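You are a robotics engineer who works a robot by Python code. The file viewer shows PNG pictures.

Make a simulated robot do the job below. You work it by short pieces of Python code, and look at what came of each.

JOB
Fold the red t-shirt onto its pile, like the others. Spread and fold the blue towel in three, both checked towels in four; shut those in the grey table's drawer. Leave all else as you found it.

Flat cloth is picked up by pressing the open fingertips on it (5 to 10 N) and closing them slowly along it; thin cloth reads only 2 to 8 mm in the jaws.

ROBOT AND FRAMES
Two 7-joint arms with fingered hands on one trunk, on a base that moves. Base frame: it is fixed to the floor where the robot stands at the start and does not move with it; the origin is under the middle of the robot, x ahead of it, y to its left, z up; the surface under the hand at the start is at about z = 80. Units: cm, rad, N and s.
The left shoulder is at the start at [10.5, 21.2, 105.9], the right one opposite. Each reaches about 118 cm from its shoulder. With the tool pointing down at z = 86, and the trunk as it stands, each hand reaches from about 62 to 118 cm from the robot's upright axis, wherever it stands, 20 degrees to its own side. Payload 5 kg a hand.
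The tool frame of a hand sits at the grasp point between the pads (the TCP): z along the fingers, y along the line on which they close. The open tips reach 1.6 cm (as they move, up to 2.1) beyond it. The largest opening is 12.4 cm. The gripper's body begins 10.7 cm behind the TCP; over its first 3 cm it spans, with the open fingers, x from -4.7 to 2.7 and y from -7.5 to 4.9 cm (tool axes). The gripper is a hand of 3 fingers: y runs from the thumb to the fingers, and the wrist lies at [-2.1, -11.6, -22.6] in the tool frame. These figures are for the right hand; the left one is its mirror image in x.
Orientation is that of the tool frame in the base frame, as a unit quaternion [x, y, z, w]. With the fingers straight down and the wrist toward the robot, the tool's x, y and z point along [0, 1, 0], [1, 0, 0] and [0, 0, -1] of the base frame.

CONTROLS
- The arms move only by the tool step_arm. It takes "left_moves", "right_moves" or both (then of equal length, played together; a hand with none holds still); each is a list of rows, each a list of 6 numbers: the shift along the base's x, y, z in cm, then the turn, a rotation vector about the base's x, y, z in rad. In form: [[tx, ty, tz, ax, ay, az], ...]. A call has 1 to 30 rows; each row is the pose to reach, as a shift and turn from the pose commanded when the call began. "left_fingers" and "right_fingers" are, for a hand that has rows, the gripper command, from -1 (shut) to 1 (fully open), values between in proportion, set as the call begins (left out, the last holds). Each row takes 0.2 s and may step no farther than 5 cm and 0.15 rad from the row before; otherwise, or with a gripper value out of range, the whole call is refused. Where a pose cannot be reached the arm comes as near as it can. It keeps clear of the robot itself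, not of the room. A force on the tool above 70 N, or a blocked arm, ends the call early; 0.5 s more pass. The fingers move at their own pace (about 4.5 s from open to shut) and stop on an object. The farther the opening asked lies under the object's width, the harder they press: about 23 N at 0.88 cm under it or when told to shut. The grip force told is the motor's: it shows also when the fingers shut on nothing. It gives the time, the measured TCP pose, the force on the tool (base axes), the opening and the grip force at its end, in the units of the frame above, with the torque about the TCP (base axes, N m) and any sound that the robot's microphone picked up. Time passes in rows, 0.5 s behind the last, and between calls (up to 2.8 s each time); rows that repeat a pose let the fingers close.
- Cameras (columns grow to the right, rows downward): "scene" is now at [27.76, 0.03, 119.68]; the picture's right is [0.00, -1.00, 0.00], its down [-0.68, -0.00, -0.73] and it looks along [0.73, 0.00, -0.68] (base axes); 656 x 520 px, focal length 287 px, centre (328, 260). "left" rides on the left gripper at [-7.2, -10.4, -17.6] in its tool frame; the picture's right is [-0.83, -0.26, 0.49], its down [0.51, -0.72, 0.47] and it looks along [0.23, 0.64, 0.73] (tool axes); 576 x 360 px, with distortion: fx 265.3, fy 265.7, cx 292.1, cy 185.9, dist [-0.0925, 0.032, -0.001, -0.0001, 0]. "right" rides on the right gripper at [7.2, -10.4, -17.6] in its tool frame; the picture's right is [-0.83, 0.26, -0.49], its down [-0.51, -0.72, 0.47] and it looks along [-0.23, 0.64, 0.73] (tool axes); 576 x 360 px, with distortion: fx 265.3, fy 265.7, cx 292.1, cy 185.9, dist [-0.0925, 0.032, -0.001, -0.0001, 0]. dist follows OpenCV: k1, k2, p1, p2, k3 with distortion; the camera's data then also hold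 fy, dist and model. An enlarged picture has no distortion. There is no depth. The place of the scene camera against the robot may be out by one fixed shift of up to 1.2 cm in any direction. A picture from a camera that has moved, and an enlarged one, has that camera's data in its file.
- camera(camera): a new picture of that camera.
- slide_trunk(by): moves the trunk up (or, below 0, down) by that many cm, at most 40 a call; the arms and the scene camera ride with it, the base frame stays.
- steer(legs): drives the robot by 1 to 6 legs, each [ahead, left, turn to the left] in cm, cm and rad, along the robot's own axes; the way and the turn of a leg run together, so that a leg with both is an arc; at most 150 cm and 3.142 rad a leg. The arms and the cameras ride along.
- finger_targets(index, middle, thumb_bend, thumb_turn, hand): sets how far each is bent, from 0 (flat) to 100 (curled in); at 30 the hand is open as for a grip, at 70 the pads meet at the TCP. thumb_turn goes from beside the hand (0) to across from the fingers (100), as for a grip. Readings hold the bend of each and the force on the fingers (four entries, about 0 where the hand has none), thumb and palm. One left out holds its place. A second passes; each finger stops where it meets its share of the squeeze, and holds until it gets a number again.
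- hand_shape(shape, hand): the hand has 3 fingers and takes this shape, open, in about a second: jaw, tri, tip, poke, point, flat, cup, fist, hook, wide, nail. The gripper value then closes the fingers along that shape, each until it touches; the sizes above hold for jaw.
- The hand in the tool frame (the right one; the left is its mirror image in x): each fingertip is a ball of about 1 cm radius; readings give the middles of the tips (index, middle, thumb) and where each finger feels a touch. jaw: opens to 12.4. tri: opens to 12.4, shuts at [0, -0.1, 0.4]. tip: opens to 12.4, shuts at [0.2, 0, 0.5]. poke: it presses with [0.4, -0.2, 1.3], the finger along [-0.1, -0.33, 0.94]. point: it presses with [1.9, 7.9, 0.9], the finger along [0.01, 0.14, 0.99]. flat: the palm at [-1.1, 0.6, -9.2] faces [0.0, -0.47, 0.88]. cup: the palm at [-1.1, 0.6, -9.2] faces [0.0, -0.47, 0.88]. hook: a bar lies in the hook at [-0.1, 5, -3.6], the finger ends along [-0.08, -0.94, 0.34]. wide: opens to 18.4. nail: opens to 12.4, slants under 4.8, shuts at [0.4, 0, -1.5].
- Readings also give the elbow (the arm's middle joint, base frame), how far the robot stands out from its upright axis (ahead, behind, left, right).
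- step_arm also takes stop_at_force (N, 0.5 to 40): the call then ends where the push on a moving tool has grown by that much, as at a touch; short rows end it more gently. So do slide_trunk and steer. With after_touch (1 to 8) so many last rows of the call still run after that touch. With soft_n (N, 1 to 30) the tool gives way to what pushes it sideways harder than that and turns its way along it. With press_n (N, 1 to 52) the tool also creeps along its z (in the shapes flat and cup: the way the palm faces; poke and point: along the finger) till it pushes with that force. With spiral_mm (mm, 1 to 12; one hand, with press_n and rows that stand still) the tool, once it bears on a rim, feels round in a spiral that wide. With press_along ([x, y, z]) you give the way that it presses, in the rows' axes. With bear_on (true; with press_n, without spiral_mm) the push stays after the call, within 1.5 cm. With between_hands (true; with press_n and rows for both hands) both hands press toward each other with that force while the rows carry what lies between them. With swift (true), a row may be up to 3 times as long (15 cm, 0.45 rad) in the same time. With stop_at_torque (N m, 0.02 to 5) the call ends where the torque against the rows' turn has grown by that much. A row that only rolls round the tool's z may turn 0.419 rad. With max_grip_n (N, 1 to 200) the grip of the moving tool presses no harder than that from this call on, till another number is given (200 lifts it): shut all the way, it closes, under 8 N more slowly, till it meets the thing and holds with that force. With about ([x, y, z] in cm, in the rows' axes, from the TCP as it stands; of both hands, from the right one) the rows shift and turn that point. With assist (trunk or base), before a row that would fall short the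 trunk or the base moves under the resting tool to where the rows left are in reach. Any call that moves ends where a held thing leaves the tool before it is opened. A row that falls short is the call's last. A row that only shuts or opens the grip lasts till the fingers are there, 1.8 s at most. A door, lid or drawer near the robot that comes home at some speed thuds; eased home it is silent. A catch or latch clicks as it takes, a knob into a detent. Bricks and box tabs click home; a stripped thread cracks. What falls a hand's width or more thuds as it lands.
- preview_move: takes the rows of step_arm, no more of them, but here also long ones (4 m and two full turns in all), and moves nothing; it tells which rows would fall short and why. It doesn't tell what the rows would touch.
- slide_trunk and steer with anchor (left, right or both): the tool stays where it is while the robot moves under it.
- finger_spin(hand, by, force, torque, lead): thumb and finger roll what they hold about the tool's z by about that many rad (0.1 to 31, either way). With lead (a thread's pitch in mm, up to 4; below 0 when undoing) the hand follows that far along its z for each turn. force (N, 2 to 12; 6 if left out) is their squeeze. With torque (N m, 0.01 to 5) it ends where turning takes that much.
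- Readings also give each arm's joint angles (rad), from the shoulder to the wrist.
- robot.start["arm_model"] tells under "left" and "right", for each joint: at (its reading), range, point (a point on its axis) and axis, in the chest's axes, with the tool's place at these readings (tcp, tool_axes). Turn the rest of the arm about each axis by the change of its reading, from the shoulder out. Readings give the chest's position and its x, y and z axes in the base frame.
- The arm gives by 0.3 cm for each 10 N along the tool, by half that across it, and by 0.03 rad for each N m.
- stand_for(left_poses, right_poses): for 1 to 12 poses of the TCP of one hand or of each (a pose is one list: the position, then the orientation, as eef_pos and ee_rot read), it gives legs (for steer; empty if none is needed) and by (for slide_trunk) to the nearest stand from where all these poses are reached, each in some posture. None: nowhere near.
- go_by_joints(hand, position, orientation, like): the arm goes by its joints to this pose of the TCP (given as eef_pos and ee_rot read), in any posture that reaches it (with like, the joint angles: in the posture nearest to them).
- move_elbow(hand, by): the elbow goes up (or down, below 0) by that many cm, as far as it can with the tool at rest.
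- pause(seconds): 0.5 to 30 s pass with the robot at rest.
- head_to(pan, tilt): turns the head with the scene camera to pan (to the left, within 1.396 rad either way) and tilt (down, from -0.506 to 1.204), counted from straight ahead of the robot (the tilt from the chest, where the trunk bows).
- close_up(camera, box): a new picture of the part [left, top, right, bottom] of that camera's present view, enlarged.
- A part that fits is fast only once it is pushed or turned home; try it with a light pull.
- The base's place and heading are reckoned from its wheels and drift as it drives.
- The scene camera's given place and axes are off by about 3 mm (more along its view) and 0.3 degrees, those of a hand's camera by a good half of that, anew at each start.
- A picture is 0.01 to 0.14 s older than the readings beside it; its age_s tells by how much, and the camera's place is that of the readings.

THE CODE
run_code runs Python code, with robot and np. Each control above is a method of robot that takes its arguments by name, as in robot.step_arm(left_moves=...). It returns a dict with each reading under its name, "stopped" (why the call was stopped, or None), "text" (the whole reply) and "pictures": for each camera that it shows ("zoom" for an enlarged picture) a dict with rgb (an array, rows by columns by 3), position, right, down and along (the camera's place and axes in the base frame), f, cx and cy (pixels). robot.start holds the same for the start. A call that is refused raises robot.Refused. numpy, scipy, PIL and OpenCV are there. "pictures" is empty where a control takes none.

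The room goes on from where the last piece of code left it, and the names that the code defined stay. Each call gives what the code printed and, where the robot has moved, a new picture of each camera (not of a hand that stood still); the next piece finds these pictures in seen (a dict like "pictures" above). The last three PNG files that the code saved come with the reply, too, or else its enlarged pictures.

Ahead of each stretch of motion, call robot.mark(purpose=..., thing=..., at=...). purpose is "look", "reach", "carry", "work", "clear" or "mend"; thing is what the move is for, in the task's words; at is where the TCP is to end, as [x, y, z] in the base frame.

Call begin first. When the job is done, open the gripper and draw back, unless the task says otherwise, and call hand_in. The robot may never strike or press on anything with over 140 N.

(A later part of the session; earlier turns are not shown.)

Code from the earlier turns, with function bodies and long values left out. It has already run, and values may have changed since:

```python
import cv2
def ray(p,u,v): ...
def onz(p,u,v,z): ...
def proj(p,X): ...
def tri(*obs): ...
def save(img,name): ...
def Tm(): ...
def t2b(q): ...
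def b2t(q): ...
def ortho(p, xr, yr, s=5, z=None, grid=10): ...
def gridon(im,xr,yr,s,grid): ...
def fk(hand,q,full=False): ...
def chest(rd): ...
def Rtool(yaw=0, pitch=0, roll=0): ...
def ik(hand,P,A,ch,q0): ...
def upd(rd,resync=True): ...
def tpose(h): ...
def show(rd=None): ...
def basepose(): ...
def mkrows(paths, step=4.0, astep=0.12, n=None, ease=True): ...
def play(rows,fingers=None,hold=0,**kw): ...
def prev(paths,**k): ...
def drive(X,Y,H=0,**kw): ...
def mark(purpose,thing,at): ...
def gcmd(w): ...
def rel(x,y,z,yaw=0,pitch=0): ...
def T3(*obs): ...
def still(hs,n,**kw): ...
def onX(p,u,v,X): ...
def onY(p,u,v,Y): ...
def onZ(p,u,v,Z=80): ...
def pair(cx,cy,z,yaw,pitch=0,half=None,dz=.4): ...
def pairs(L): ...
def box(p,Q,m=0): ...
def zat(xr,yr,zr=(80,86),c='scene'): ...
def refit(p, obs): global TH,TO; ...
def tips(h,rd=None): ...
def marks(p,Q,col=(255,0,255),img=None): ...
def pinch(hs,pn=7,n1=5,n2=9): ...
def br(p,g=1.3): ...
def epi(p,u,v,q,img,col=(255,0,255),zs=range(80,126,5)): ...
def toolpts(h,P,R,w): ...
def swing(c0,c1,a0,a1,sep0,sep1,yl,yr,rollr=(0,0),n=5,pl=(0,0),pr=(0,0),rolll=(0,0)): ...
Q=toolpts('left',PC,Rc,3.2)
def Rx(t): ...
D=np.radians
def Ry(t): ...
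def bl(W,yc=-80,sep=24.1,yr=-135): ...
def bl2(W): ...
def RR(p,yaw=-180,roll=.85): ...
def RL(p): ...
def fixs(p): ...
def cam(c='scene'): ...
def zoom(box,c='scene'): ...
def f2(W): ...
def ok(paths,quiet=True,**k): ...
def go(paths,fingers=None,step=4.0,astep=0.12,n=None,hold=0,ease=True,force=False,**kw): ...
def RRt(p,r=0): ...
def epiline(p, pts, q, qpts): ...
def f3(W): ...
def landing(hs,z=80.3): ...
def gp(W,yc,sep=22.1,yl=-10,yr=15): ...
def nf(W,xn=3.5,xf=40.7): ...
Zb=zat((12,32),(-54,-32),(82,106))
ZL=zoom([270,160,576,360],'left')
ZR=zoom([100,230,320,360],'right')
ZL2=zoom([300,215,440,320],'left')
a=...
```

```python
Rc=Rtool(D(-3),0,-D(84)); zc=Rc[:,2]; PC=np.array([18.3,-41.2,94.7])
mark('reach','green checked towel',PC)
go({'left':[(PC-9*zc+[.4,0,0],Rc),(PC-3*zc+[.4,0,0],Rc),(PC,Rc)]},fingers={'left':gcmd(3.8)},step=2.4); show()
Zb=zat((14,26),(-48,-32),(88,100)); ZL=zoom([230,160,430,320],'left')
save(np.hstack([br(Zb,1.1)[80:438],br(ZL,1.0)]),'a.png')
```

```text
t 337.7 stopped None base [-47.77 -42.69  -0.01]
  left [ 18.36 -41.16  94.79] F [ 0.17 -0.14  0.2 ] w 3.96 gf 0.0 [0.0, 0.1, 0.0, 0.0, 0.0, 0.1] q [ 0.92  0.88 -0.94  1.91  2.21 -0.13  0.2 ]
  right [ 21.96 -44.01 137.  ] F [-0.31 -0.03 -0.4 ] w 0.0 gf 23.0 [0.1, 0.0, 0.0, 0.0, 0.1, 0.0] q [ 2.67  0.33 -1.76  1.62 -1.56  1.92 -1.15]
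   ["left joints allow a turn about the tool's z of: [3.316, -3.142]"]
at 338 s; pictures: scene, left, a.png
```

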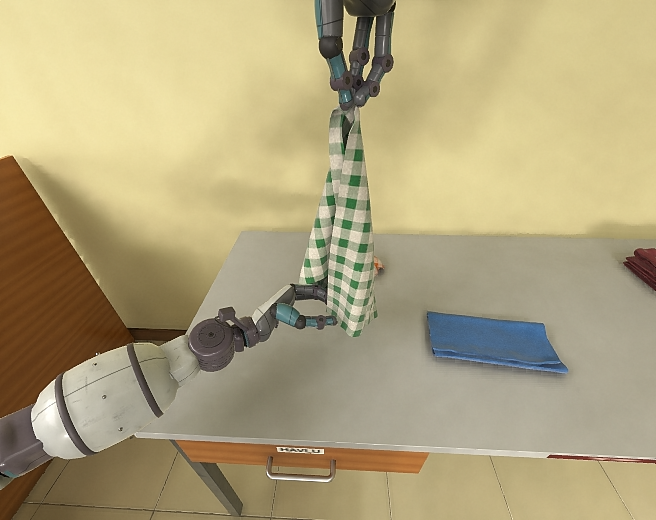

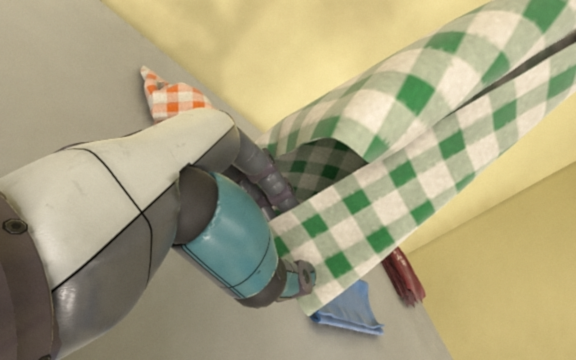

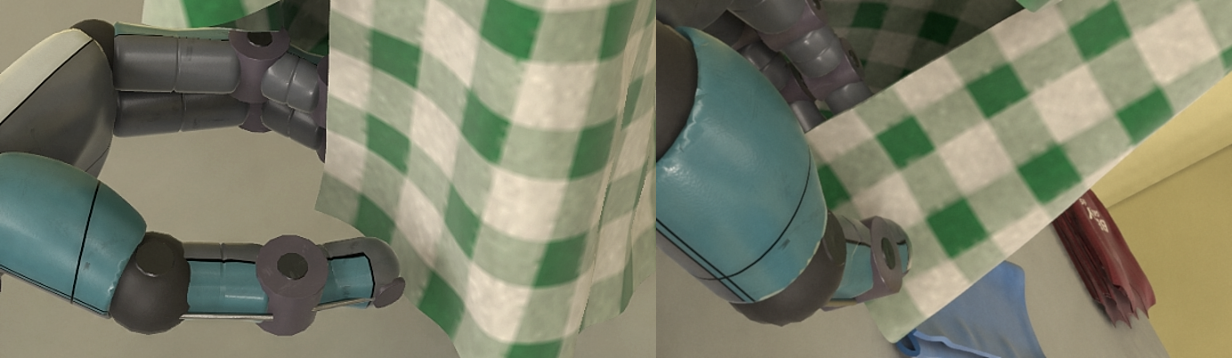

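```python
go({'left':[(PC+.6*zc,Rc)]},fingers={'left':-1},n=7,ease=False); show()
ZL=zoom([230,160,430,320],'left'); save(br(ZL,1),'a.png')
pp={'left':[([13,-30,100],Rtool(0,0,-1.25)),([14,-17,112],Rtool(0,0,-.85)),([21,-10,127],Rtool(0,0,-.45))],
    'right':[([22,-46,135],Rx(.08)@Rtool(D(-70))),([22,-49,132],Rx(.15)@Rtool(D(-100))),([22,-50.5,128],Rx(.25)@Rtool(D(-130)))]}
for a,b in zip(pp['left'],pp['right']): print(np.linalg.norm(np.array(a[0])-b[0]))
ok(pp,quiet=False,step=3)
```

```text
t 344.3 stopped None base [-47.77 -42.69  -0.01]
  left [ 18.26 -41.72  94.67] F [ 0.16 -0.37  0.3 ] w 0.0 gf 22.7 [0.0, 0.0, 0.0, 0.0, 0.1, 0.1] q [ 0.93  0.87 -0.96  1.92  2.2  -0.11  0.2 ]
  right [ 21.97 -44.   136.97] F [-0.22  0.01 -0.9 ] w 0.0 gf 23.1 [0.0, 0.0, 0.0, 0.1, 0.1, 0.0] q [ 2.67  0.33 -1.76  1.62 -1.56  1.92 -1.15]
   ["left joints allow a turn about the tool's z of: [3.316, -3.142]"]
39.52214569073901
38.57460304397182
40.52468383590426
18 rows; every row is in reach
at 345 s; pictures: scene, left, a.png
```

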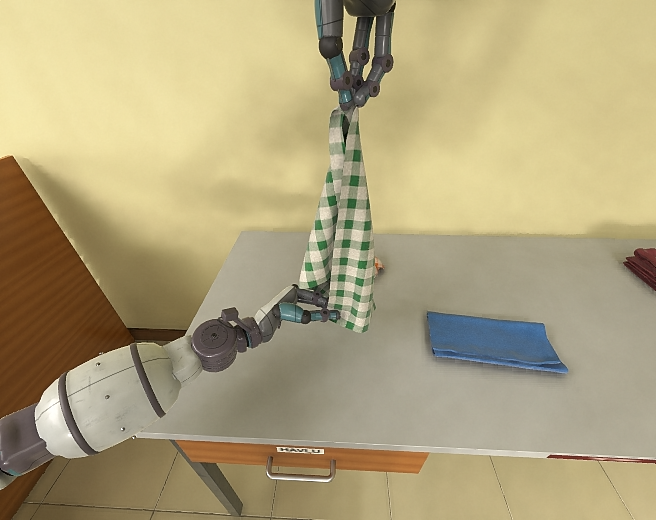

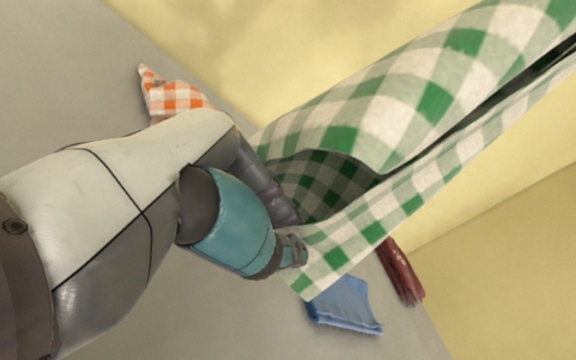

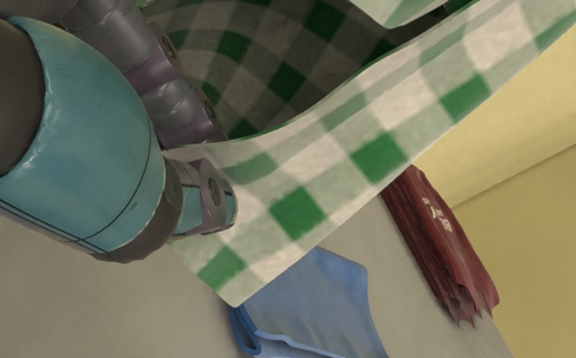

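```python
mark('work','green checked towel',[21,-10,127])
go(pp,step=3); show()
```

```text
t 350.6 stopped None base [-47.77 -42.69  -0.01]
  left [ 21.1  -10.05 126.97] F [ 0.29 -0.42 -0.3 ] w 0.0 gf 22.4 [0.1, 0.0, 0.0, 0.0, 0.1, 0.0] q [ 2.6   1.31 -1.86  1.91  1.74 -1.04  0.78]
  right [ 22.02 -50.53 128.05] F [-0.04 -0.67  0.1 ] w 0.0 gf 23.2 [0.1, 0.0, 0.1, 0.0, 0.1, 0.0] q [ 2.61  0.35 -2.01  1.37 -0.83  1.97 -0.04]
   ["left joints allow a turn about the tool's z of: [3.142, -2.793]", "right joints allow a turn about the tool's z of: [2.793, -3.142]"]
at 351 s; pictures: scene, right, left
```

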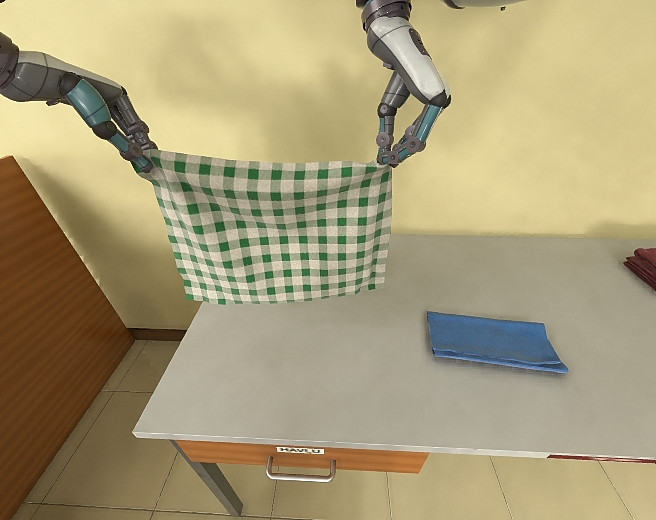

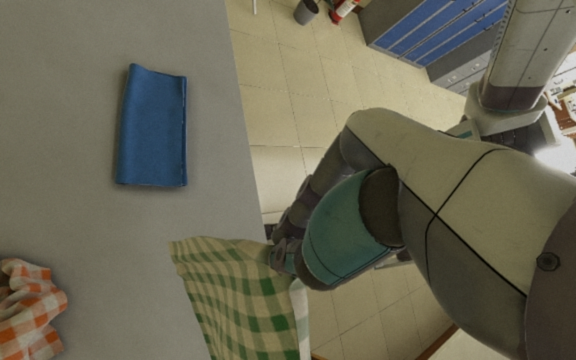

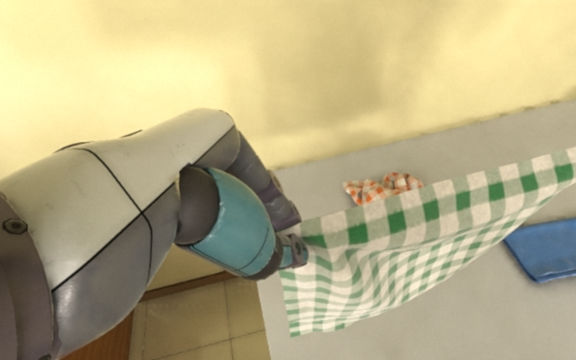

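```python
Zs=zat((15,30),(-58,-2),(80,132)); save(br(Zs,1.1),'a.png')
L=cam('left'); Rr=cam('right'); save(np.hstack([br(L,1),br(Rr,1.5)]),'b.png')
```

```text
at 354 s; pictures: a.png, b.png
```

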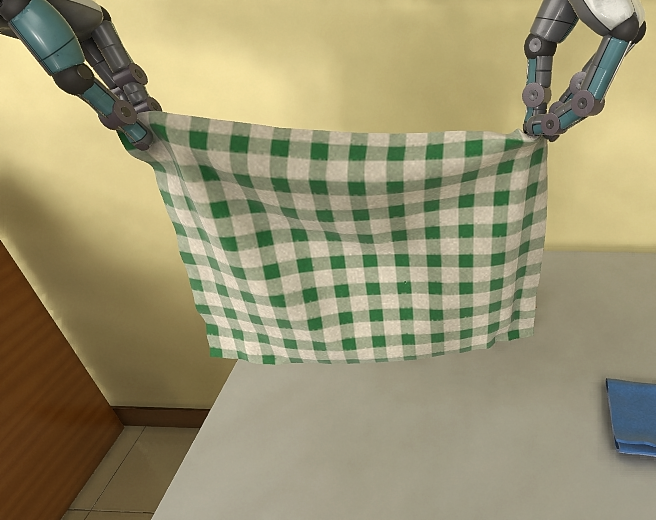

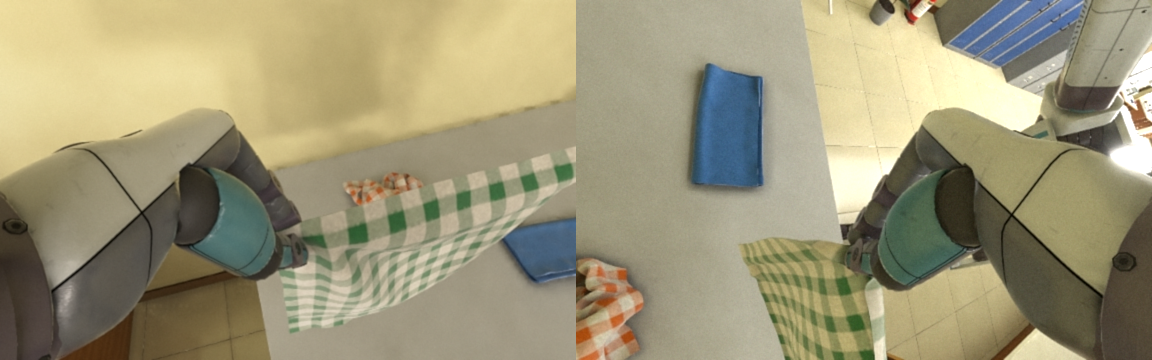

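```python
print(T3((Zs,211,357),(L,289,333)),T3((Zs,533,338),(Rr,163,243)))
def gq(W,yc=-30.5,sep=41.0,yr=-130):
    return {'left':[([x,yc+sep/2,z],Ry(-p)@Rtool(0,0,-.45)) for x,z,p in W],'right':[([x,yc-sep/2,z+.8],Ry(-p)@Rx(.25)@Rtool(D(yr))) for x,z,p in W]}
W=[(33,122,.3),(41,117.5,.45),(36.5,113,.45),(28,105,.45),(19,96.5,.4),(11,89,.35),(4,83.3,.3)]
W2=[(7,87.5,.25),(20,96,.1),(30,91,0),(35,84,-.1)]
ok(gq(W),quiet=False); ok(gq(W+W2),quiet=False)
```

```text
(array([20.96, -6.77, 94.46]), array([0.14, 0.14])) (array([ 26.39, -53.35,  94.81]), array([0.02, 0.02]))
20 rows; every row is in reach
30 rows; every row is in reach
at 354 s; pictures: scene
```

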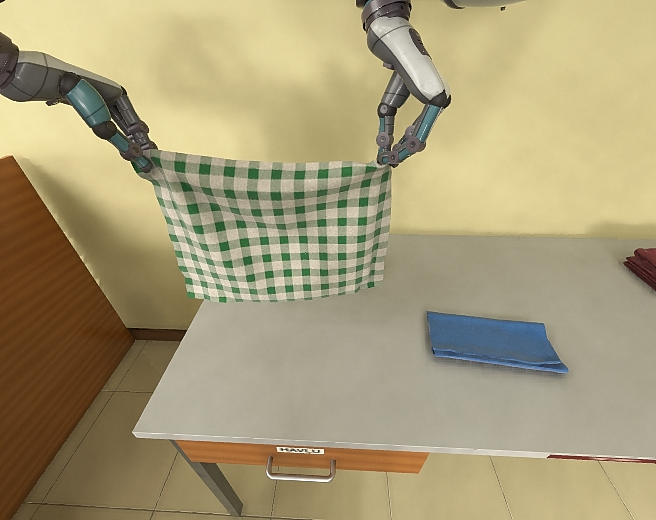

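```python
W=[(31,121.5,.25),(38.5,116.3,.4),(34,111.7,.4),(26,104.2,.4),(17,95.7,.4),(9,88.2,.35),(2,82.6,.3)]
mark('work','green checked towel',[2,-10,82.6])
go(gq(W),step=2.8); upd(robot.head_to(pan=0.1,tilt=0.85)); show()
Zg=zat((-3,42),(-58,-2),(80,84)); save(br(Zg,1.1),'b.png'); save(ortho(Zg,(-6,46),(-60,0),s=12,z=80.2,grid=5),'a.png')
```

```text
t 361.3 stopped None base [-47.77 -42.69  -0.01]
  left [ 2.05 -9.98 82.65] F [ 0.48 -1.1   0.1 ] w 0.0 gf 22.4 [0.1, 0.1, 0.0, 0.1, 0.0, 0.1] q [ 1.44  1.59 -1.87  2.25 -0.72 -0.39  2.44]
  right [  1.99 -50.99  83.48] F [-0.67  0.04  0.5 ] w 0.0 gf 23.0 [0.0, 0.1, 0.0, 0.1, 0.0, 0.0] q [ 2.15  0.48 -2.23  2.18 -1.66  1.25  0.75]
at 362 s; pictures: scene, right, left, b.png, a.png
```

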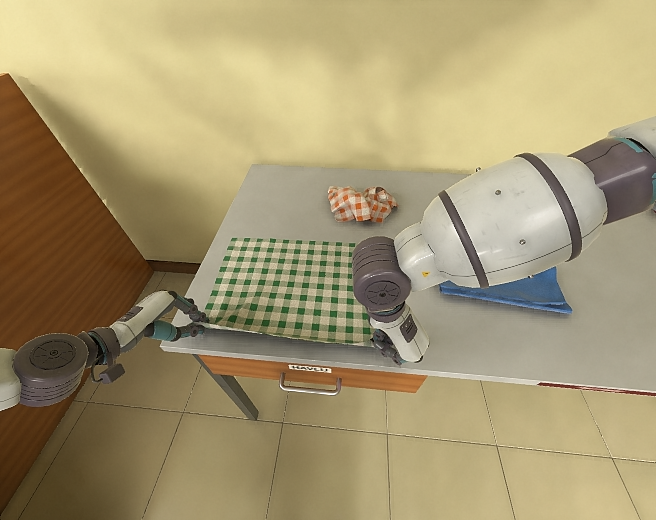

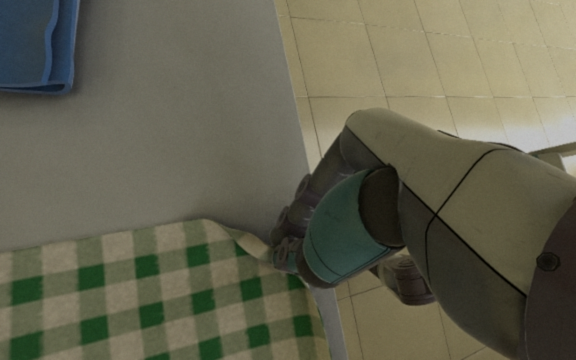

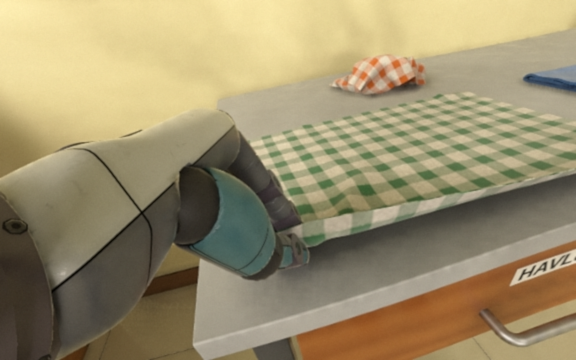

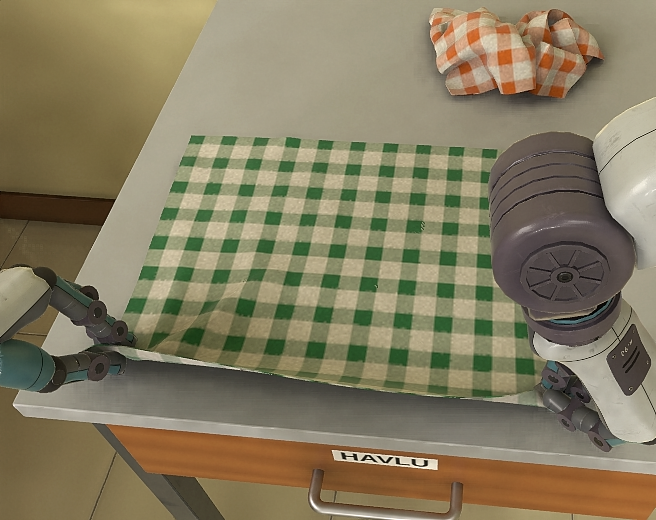

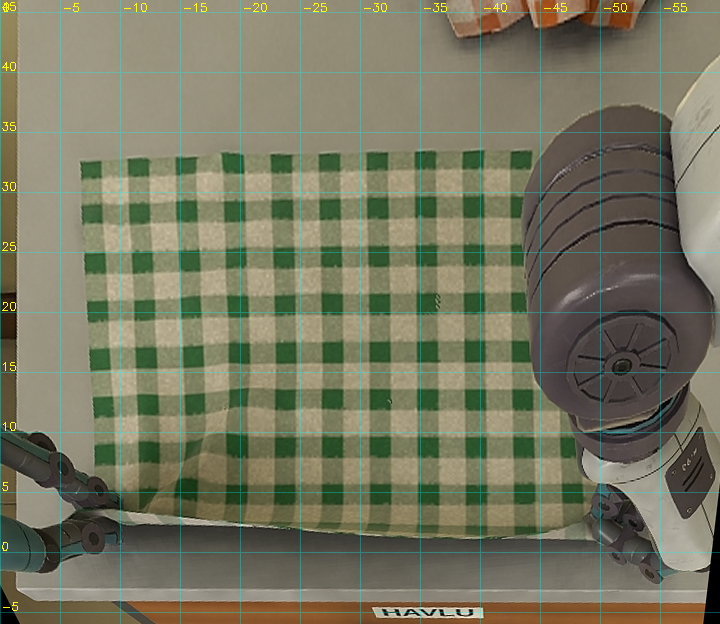

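```python
def gq2(W):
    return {'left':[([x,yc+20.5,z],Ry(-p)@Rtool(0,0,-.45)) for x,yc,z,p in W],'right':[([x,yc-20.5,z+.7],Ry(-max(p,-.15))@Rx(.25)@Rtool(D(-130))) for x,yc,z,p in W]}
W=[(5,-30.4,87.5,.2),(13,-30.2,92.8,.05),(22,-30,90,-.15),(29.3,-29.8,83.8,-.35)]
mark('work','green checked towel',[29.3,-9.3,83.8])
go(gq2(W),step=2.4); show()
Zg=zat((8,40),(-58,-2),(80,84)); save(br(Zg,1.1),'b.png'); save(ortho(Zg,(6,42),(-60,0),s=12,z=80.4,grid=5),'a.png')
```

```text
t 366.6 stopped None base [-47.77 -42.69  -0.01]
  left [29.26 -9.29 83.81] F [ 0.31 -0.96  0.  ] w 0.0 gf 23.0 [0.0, 0.0, 0.0, 0.0, 0.0, 0.0] q [ 1.63  1.03 -1.51  1.45  1.66 -0.86  0.54]
  right [ 29.36 -50.29  84.44] F [0.51 0.33 0.2 ] w 0.0 gf 22.8 [0.1, 0.0, 0.1, 0.0, 0.1, 0.1] q [ 1.98  0.18 -2.1   0.96 -1.11  1.74 -0.25]
   ["left joints allow a turn about the tool's z of: [1.745, -2.443]", "right joints allow a turn about the tool's z of: [3.316, -2.618]"]
at 367 s; pictures: scene, right, left, b.png, a.png
```

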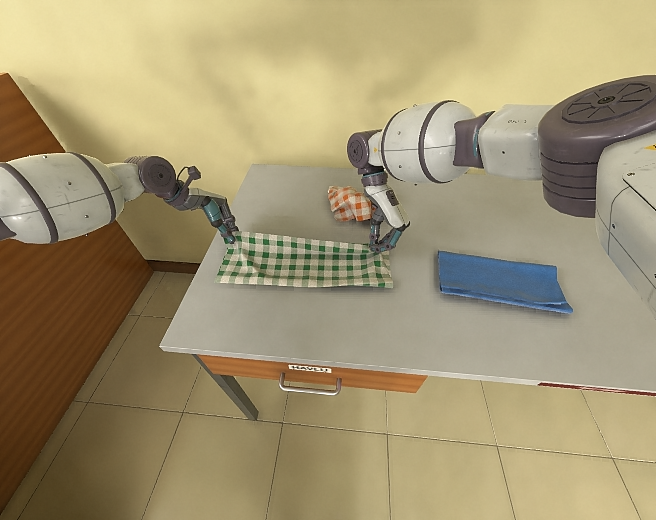

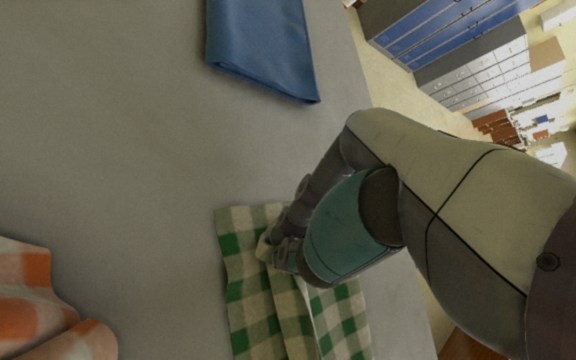

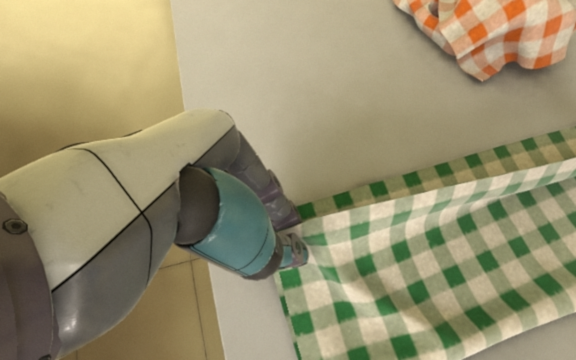

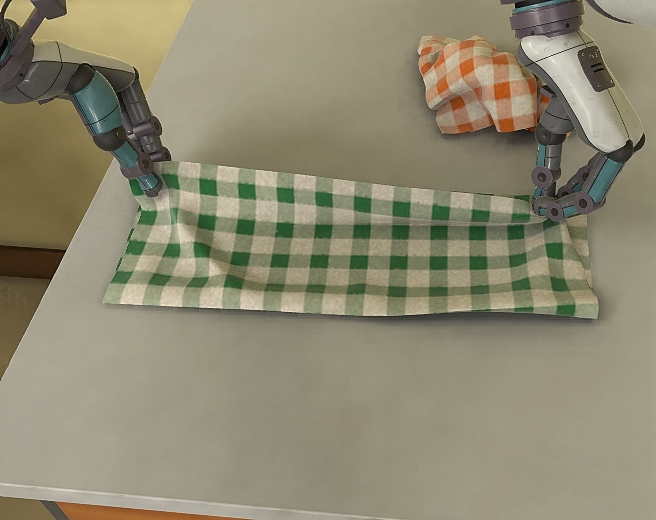

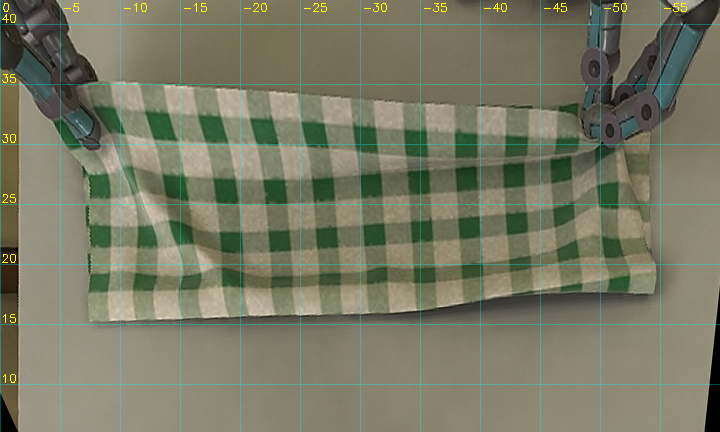

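```python
mark('clear','green checked towel',[25,-5,95])
go({'left':[([31,-8.8,84.3],Ry(.35)@Rtool(0,0,-.45))],'right':[([31.3,-50.9,84.6],Ry(.15)@Rx(.25)@Rtool(D(-130)))]},fingers={'left':gcmd(4.5),'right':gcmd(4.5)},n=5,ease=False)
pp={'left':[([32,-7,89],Ry(.25)@Rtool(0,0,-.4)),([29,-5,95],Rtool(D(-25),0,-.15))],'right':[([32,-52.5,89.5],Ry(.05)@Rx(.2)@Rtool(D(-122))),([24,-62,96],Rtool(D(-95)))]}
go(pp); show()
Zg=zat((8,40),(-58,-2),(80,84)); save(br(Zg,1.1),'b.png'); save(ortho(Zg,(6,42),(-60,0),s=12,z=80.4,grid=5),'a.png')
```

```text
t 371.1 stopped None base [-47.77 -42.69  -0.01]
  left [29.02 -4.97 94.99] F [ 0.43 -0.25 -0.1 ] w 4.42 gf 0.1 [0.1, 0.1, 0.0, 0.0, 0.0, 0.0] q [ 1.71  1.18 -1.42  1.63  1.6  -0.81  0.01]
  right [ 24.11 -61.97  95.88] F [ 0.05  0.13 -0.1 ] w 4.44 gf 0.0 [0.0, 0.0, 0.0, 0.1, 0.1, 0.1] q [ 2.33  0.43 -2.26  1.68 -1.53  1.62 -0.36]
   ["left joints allow a turn about the tool's z of: [2.793, -2.967]", "right joints allow a turn about the tool's z of: [3.665, -2.094]"]
at 371 s; pictures: scene, right, left, b.png, a.png
```

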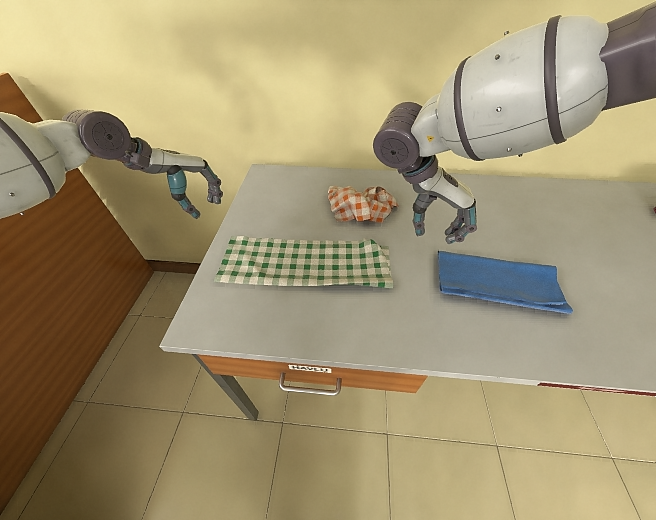

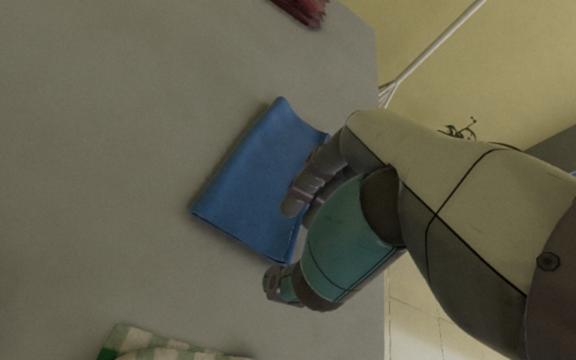

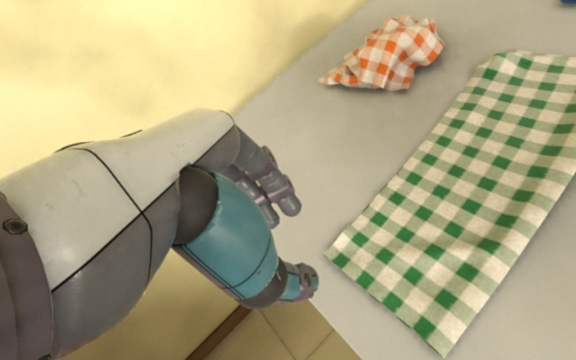

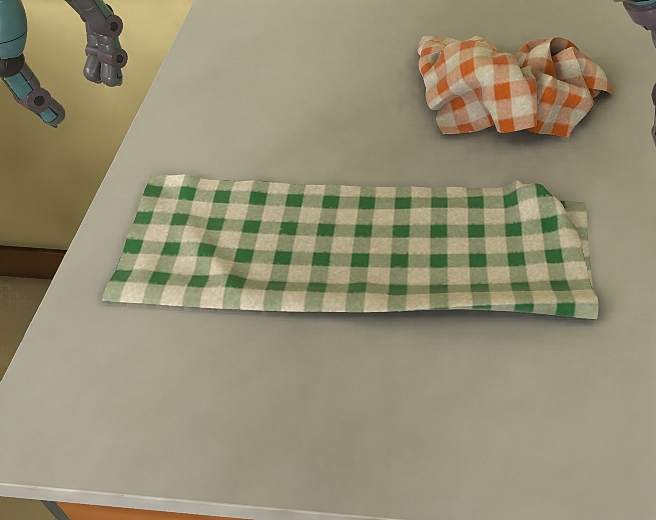

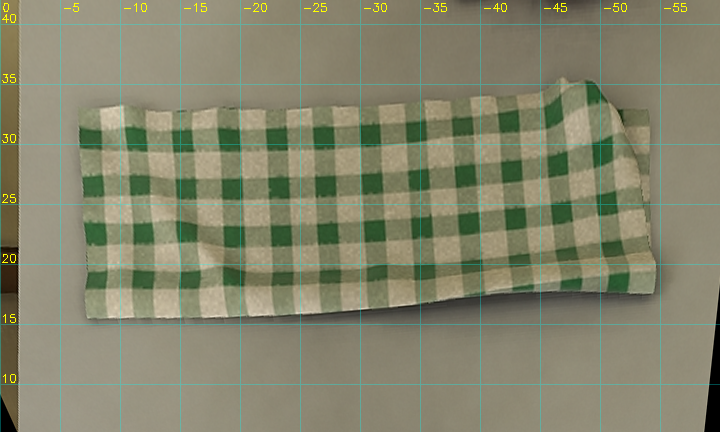

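```python
a=zat((22,38),(-57,-41),(80,84)); b=zoom([80,300,260,360],'right'); c=zoom([465,35,576,105],'left')
save(br(a,1.1),'a.png'); save(np.hstack([br(b,1.6),br(c,1)]),'b.png')
```

```text
at 371 s; pictures: a.png, b.png
```

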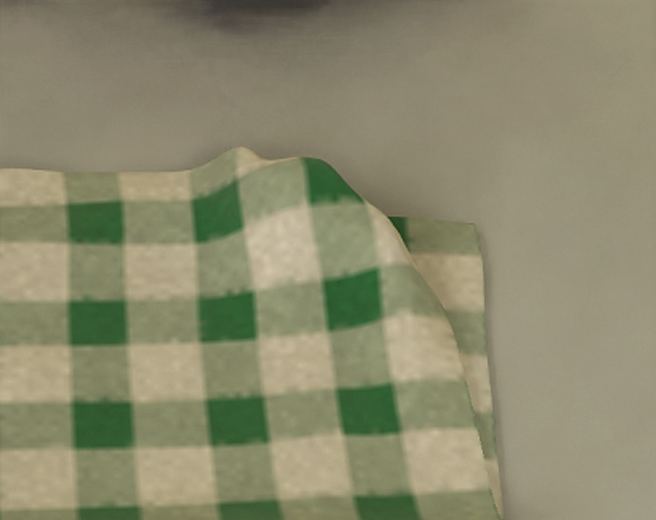

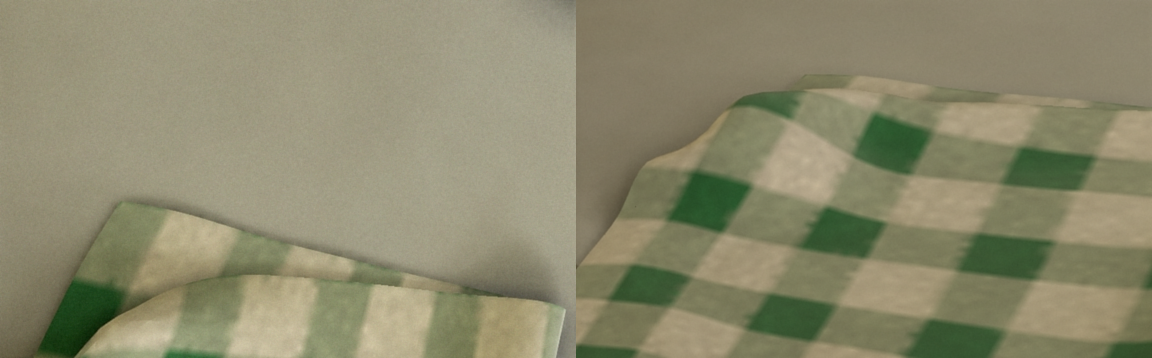

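```python
Rl=Rtool(D(-88)); PL=np.array([25.0,-30.6])
mark('reach','green checked towel',[*PL,82])
go({'left':[([25.5,-26,90],Rtool(D(-78))),([*PL,83.3],Rl)],'right':[([15,-73,97],Rtool(D(-50))),([10,-80,97],Rtool(D(-20)))]},fingers={'left':gcmd(6.5)},astep=.14)
mark('work','green checked towel',[*PL,105])
pinch(['left'],pn=8,n1=6,n2=11)
Zg=zat((8,40),(-58,-2),(80,84)); save(br(Zg,1.1),'b.png')
save(br(zoom([230,130,576,360],'left'),1),'a.png')
```

```text
pinch z [np.float64(81.53)] w [0.0]
at 381 s; pictures: scene, right, left, b.png, a.png
```

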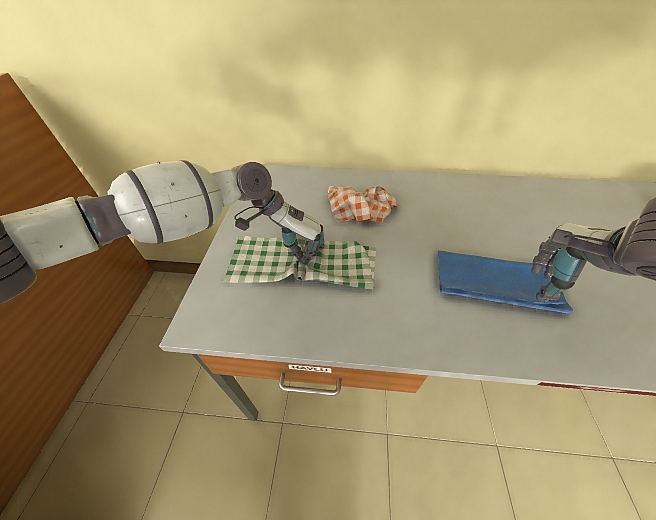

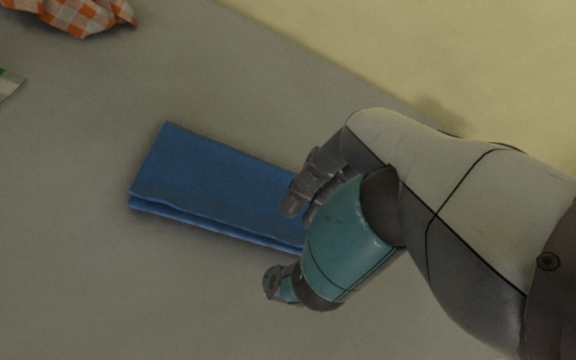

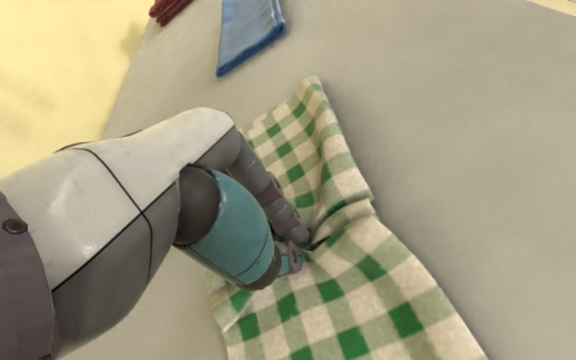

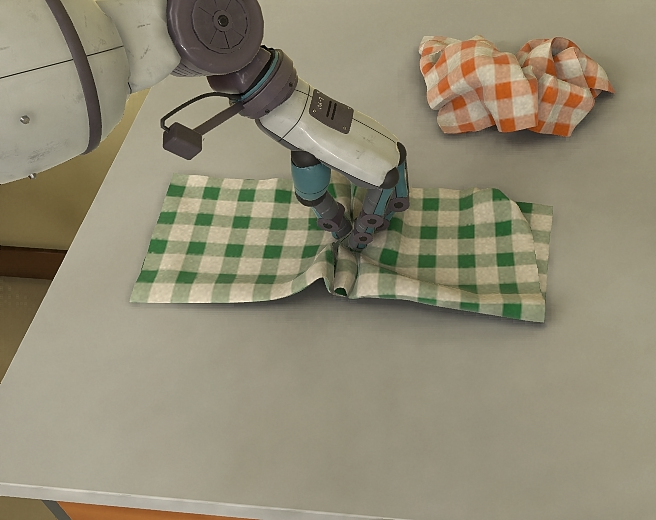

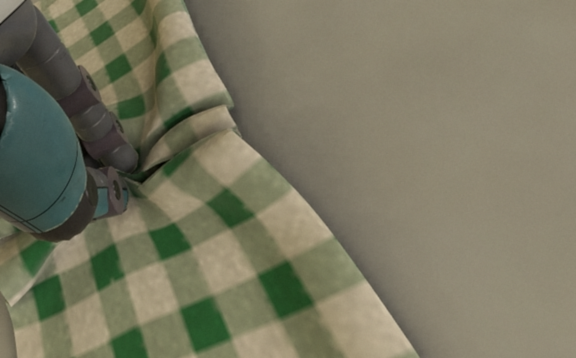

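```python
go({'left':[([25,-30.6,88],Rl),([25,-29,102],Rl),([25,-24,107],Rtool(D(-50))),([25,-17,107],Rtool(D(-10)))]},step=2.5); show()
Zg=zat((15,35),(-32,-2),(82,110)); save(br(Zg,1.1),'b.png')
```

```text
t 386.0 stopped None base [-47.77 -42.69  -0.01]
  left [ 24.96 -16.94 106.51] F [ 0.37 -0.6  -0.2 ] w 0.0 gf 23.4 [0.0, 0.0, 0.0, 0.0, 0.1, 0.0] q [ 1.92  1.11 -1.45  2.    1.12 -1.15  0.8 ]
  right [ 10.07 -79.97  96.94] F [-0.24 -0.21  0.2 ] w 4.44 gf 0.0 [0.0, 0.0, 0.0, 0.0, 0.1, 0.1] q [ 2.34  1.38 -2.16  2.33 -2.36  1.22 -1.66]
   ["left joints allow a turn about the tool's z of: [3.491, -2.269]"]
at 387 s; pictures: scene, left, b.png
```

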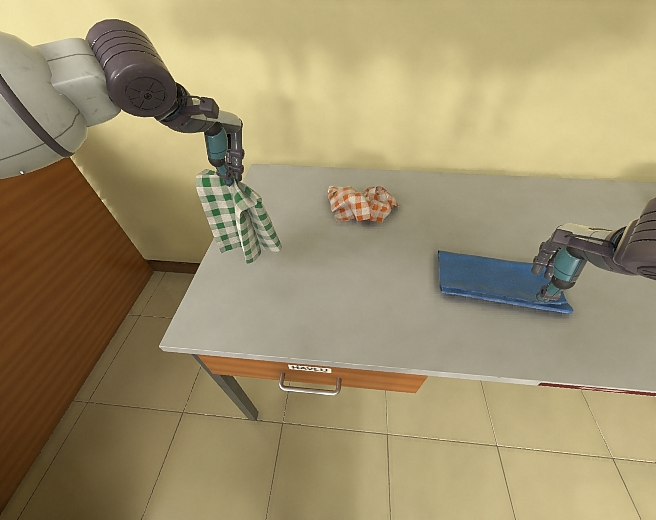

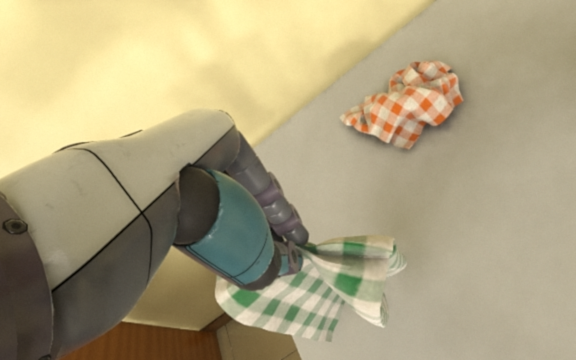

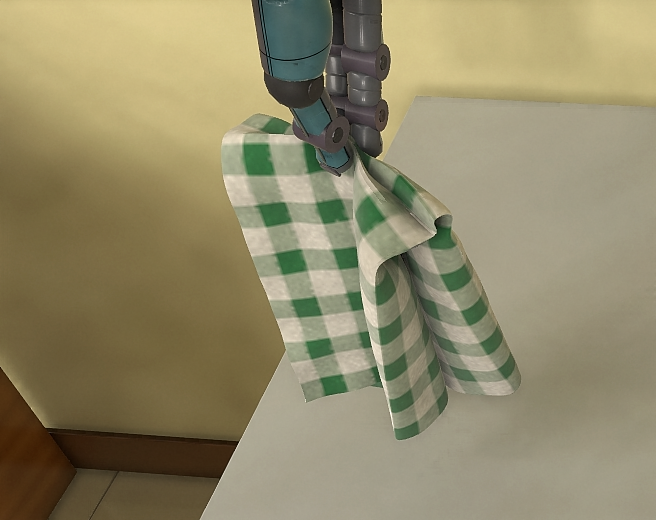

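```python
Zg=zat((18,32),(-28,-12),(96,110)); ZL=zoom([290,215,430,335],'left')
save(np.hstack([br(Zg,1.1)[60:418],br(ZL,1)]),'a.png')
Z2=zat((15,35),(-32,-2),(82,110)); save(br(Z2,1.1),'b.png')
```

```text
at 388 s; pictures: a.png, b.png
```

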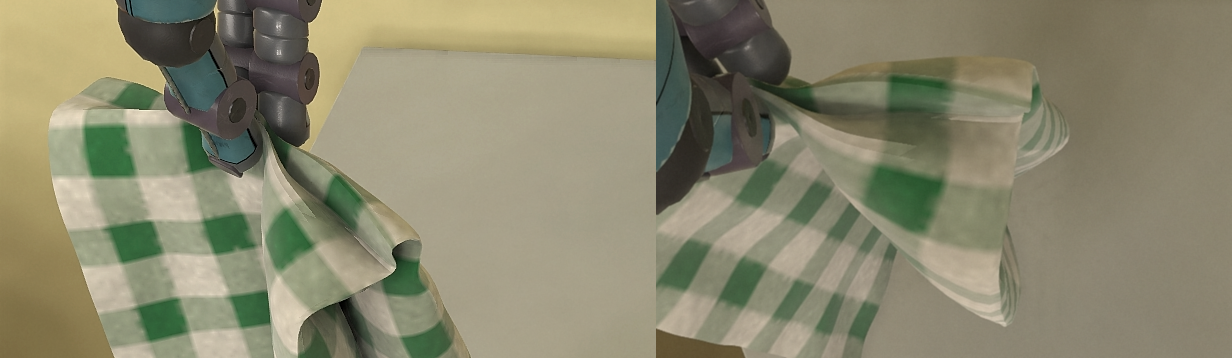

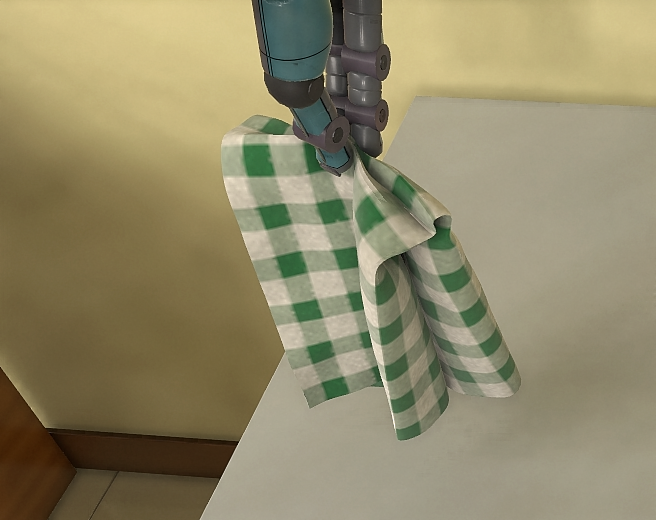

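```python
print('near kink',T3((Zg,303,322+60),(ZL,348,322)),T3((Zg,303,322+60),(ZL,347,250)))
print('mid',T3((Zg,394,268+60),(ZL,366,118)))
print('far kink',T3((Zg,420,243+60),(ZL,379,68)))
a=br(ZL,1)
for q,c_ in(((303,382),(255,0,255)),((394,328),(255,255,0)),((420,303),(0,255,255))): a=epi(Zg,*q,ZL,a,c_,zs=range(98,108,1))
save(cv2.resize(a,None,fx=1.5,fy=1.5),'a.png')
print(tips('left')); print('ends',onX(Z2,308,407,22),onX(Z2,400,441,19),onX(Z2,515,393,27))
```

```text
near kink (array([ 16.97, -19.25, 103.2 ]), array([0.37, 0.37])) (array([ 18.13, -19.49, 102.45]), array([0.36, 0.36]))
mid (array([ 20.33, -22.3 , 103.4 ]), array([0.09, 0.09]))
far kink (array([ 20.84, -23.36, 104.27]), array([0.12, 0.12]))
[[ 24.99 -17.47 106.04]
 [ 25.85 -15.37 105.98]
 [ 23.72 -16.09 106.12]]
ends [22.   -8.21 84.44] [ 19.   -16.39  84.71] [ 27.   -23.19  82.17]
at 388 s; pictures: a.png
```

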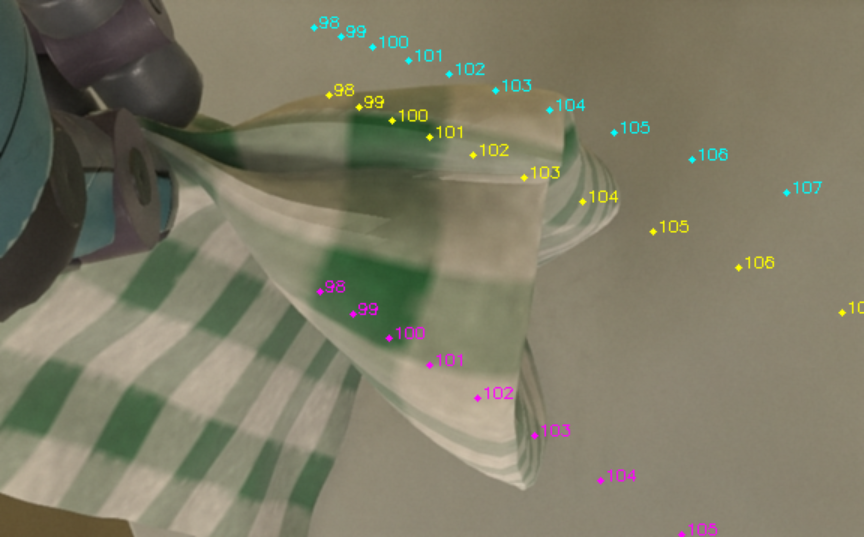

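```python
Rc=Rtool(D(-42),0,D(58)); zc=Rc[:,2]; PC=np.array([20.4,-20.3,102.2])
pp={'right':[([9,-55,104],Rtool(D(-30),0,.5)),(PC-11*zc,Rc),(PC-5*zc,Rc),(PC,Rc)]}
mark('mend','green checked towel',PC)
go({'right':pp['right'][:3]},fingers={'right':gcmd(7)}); show()
Q=toolpts('right',PC,Rc,7)
ZL=zoom([280,200,460,350],'left'); ZR=zoom([150,130,400,330],'right')
save(np.hstack([marks(ZL,Q,img=br(ZL,1)),marks(ZR,Q,img=br(ZR,1.5))]),'a.png')
```

```text
17 rows; right hand would fall short: row 7, 8, 9, 10, 11 (row 7: joint 4 at its end (1 is at the shoulder); short by 1.9 cm and 0.035 rad; another posture of the arm reaches the last pose; with assist the robot looks for a place from which the rows are in reach)
Traceback (most recent call last):
  File "code120", line 5, in <module>
    go({'right':pp['right'][:3]},fingers={'right':gcmd(7)}); show()
    ~~^^^^^^^^^^^^^^^^^^^^^^^^^^^^^^^^^^^^^^^^^^^^^^^^^^^^^
  File "code81", line 12, in go
    if not force and not ok(paths,step=step,astep=astep,n=n,ease=ease): raise RuntimeError('not in reach; nothing moved')
                                                                        ^^^^^^^^^^^^^^^^^^^^^^^^^^^^^^^^^^^^^^^^^^^^^^^^^
RuntimeError: not in reach; nothing moved
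at 388 s; pictures: scene
```

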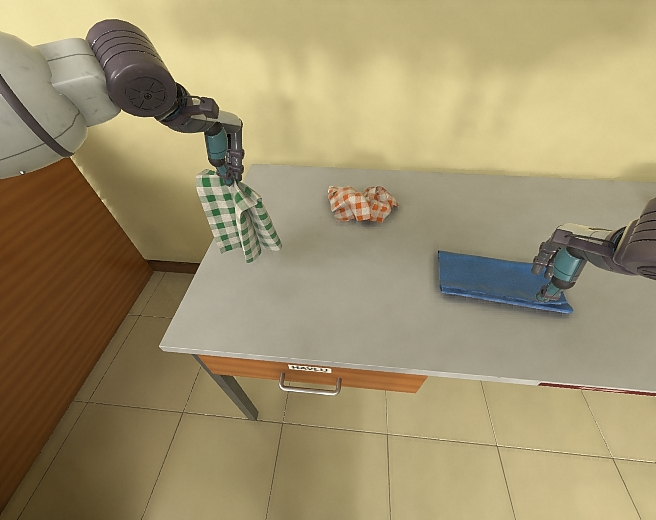

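```python
pp={'right':[([20,-58,102],Rtool(D(-20),0,.5)),([17,-36,106],Rtool(D(-32),0,.9)),(PC-5*zc,Rc)]}
ok({'right':pp['right']+[(PC,Rc)]},quiet=False)
go(pp,fingers={'right':gcmd(7)}); show()
Q=toolpts('right',PC,Rc,7)
ZL=zoom([280,200,460,350],'left'); ZR=zoom([150,130,400,330],'right')
save(np.hstack([marks(ZL,Q,img=br(ZL,1)),marks(ZR,Q,img=br(ZR,1.5))]),'a.png')
```

```text
18 rows; every row is in reach
t 392.3 stopped None base [-47.77 -42.69  -0.01]
  left [ 24.98 -16.9  106.52] F [ 0.16 -0.37 -0.6 ] w 0.0 gf 23.1 [0.0, 0.0, 0.0, 0.0, 0.0, 0.0] q [ 1.91  1.11 -1.45  2.    1.12 -1.15  0.8 ]
  right [ 17.62 -23.33 104.75] F [-1.53 -0.99  1.9 ] w 6.98 gf 0.1 [0.1, 0.0, 0.0, 0.0, 0.0, 0.0] q [ 1.95  0.25 -1.84  2.12 -2.85  1.66 -0.08]
   ["right joints allow a turn about the tool's z of: [5.061, -0.524]"]
at 393 s; pictures: scene, right, a.png
```

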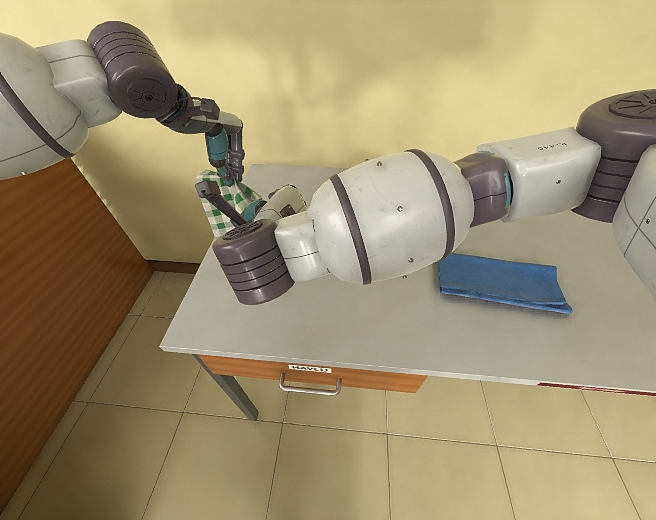

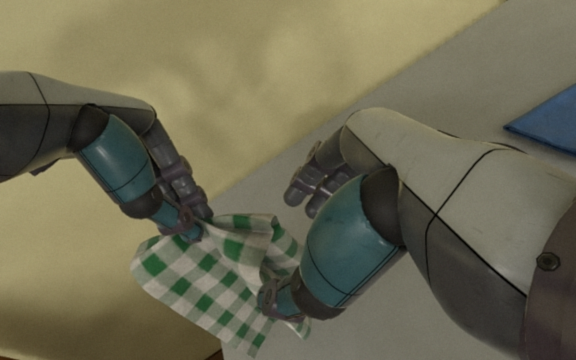

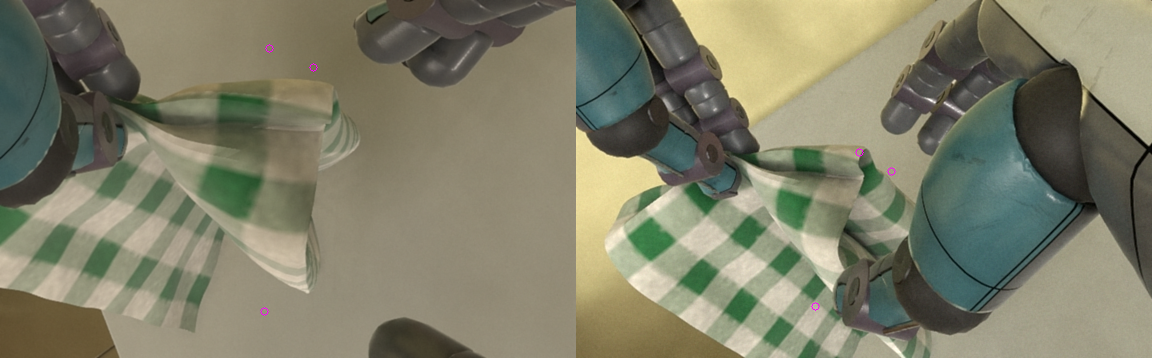

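```python
go({'right':[(PC,Rc)]},step=2)
still(['right'],11,fingers=-1); show()
ZL=zoom([260,190,460,350],'left'); ZR=zoom([170,160,370,330],'right')
save(np.hstack([br(ZL,1),br(ZR,1.5)]),'a.png')
RcL=Rtool(D(-5),0,-.3); RcR=Rtool(D(-5),0,.62)
pp={'left':[([27,-15,107.5],RcL)],'right':[([26.4,-21.3,106.6],RcR)]}
ok(pp,quiet=False)
```

```text
t 401.0 stopped None base [-47.77 -42.69  -0.01]
  left [ 24.95 -16.95 106.54] F [-0.34 -0.47 -0.7 ] w 0.0 gf 23.4 [0.1, 0.1, 0.0, 0.0, 0.0, 0.0] q [ 1.92  1.11 -1.45  2.    1.12 -1.15  0.8 ]
  right [ 20.43 -20.34 102.2 ] F [-0.9  -0.94  2.5 ] w 0.0 gf 22.5 [0.0, 0.0, 0.1, 0.0, 0.1, 0.0] q [ 1.98  0.17 -1.9   2.   -2.84  1.58 -0.03]
   ["right joints allow a turn about the tool's z of: [5.061, -0.524]"]
8 rows; every row is in reach
at 401 s; pictures: scene, right, a.png
```

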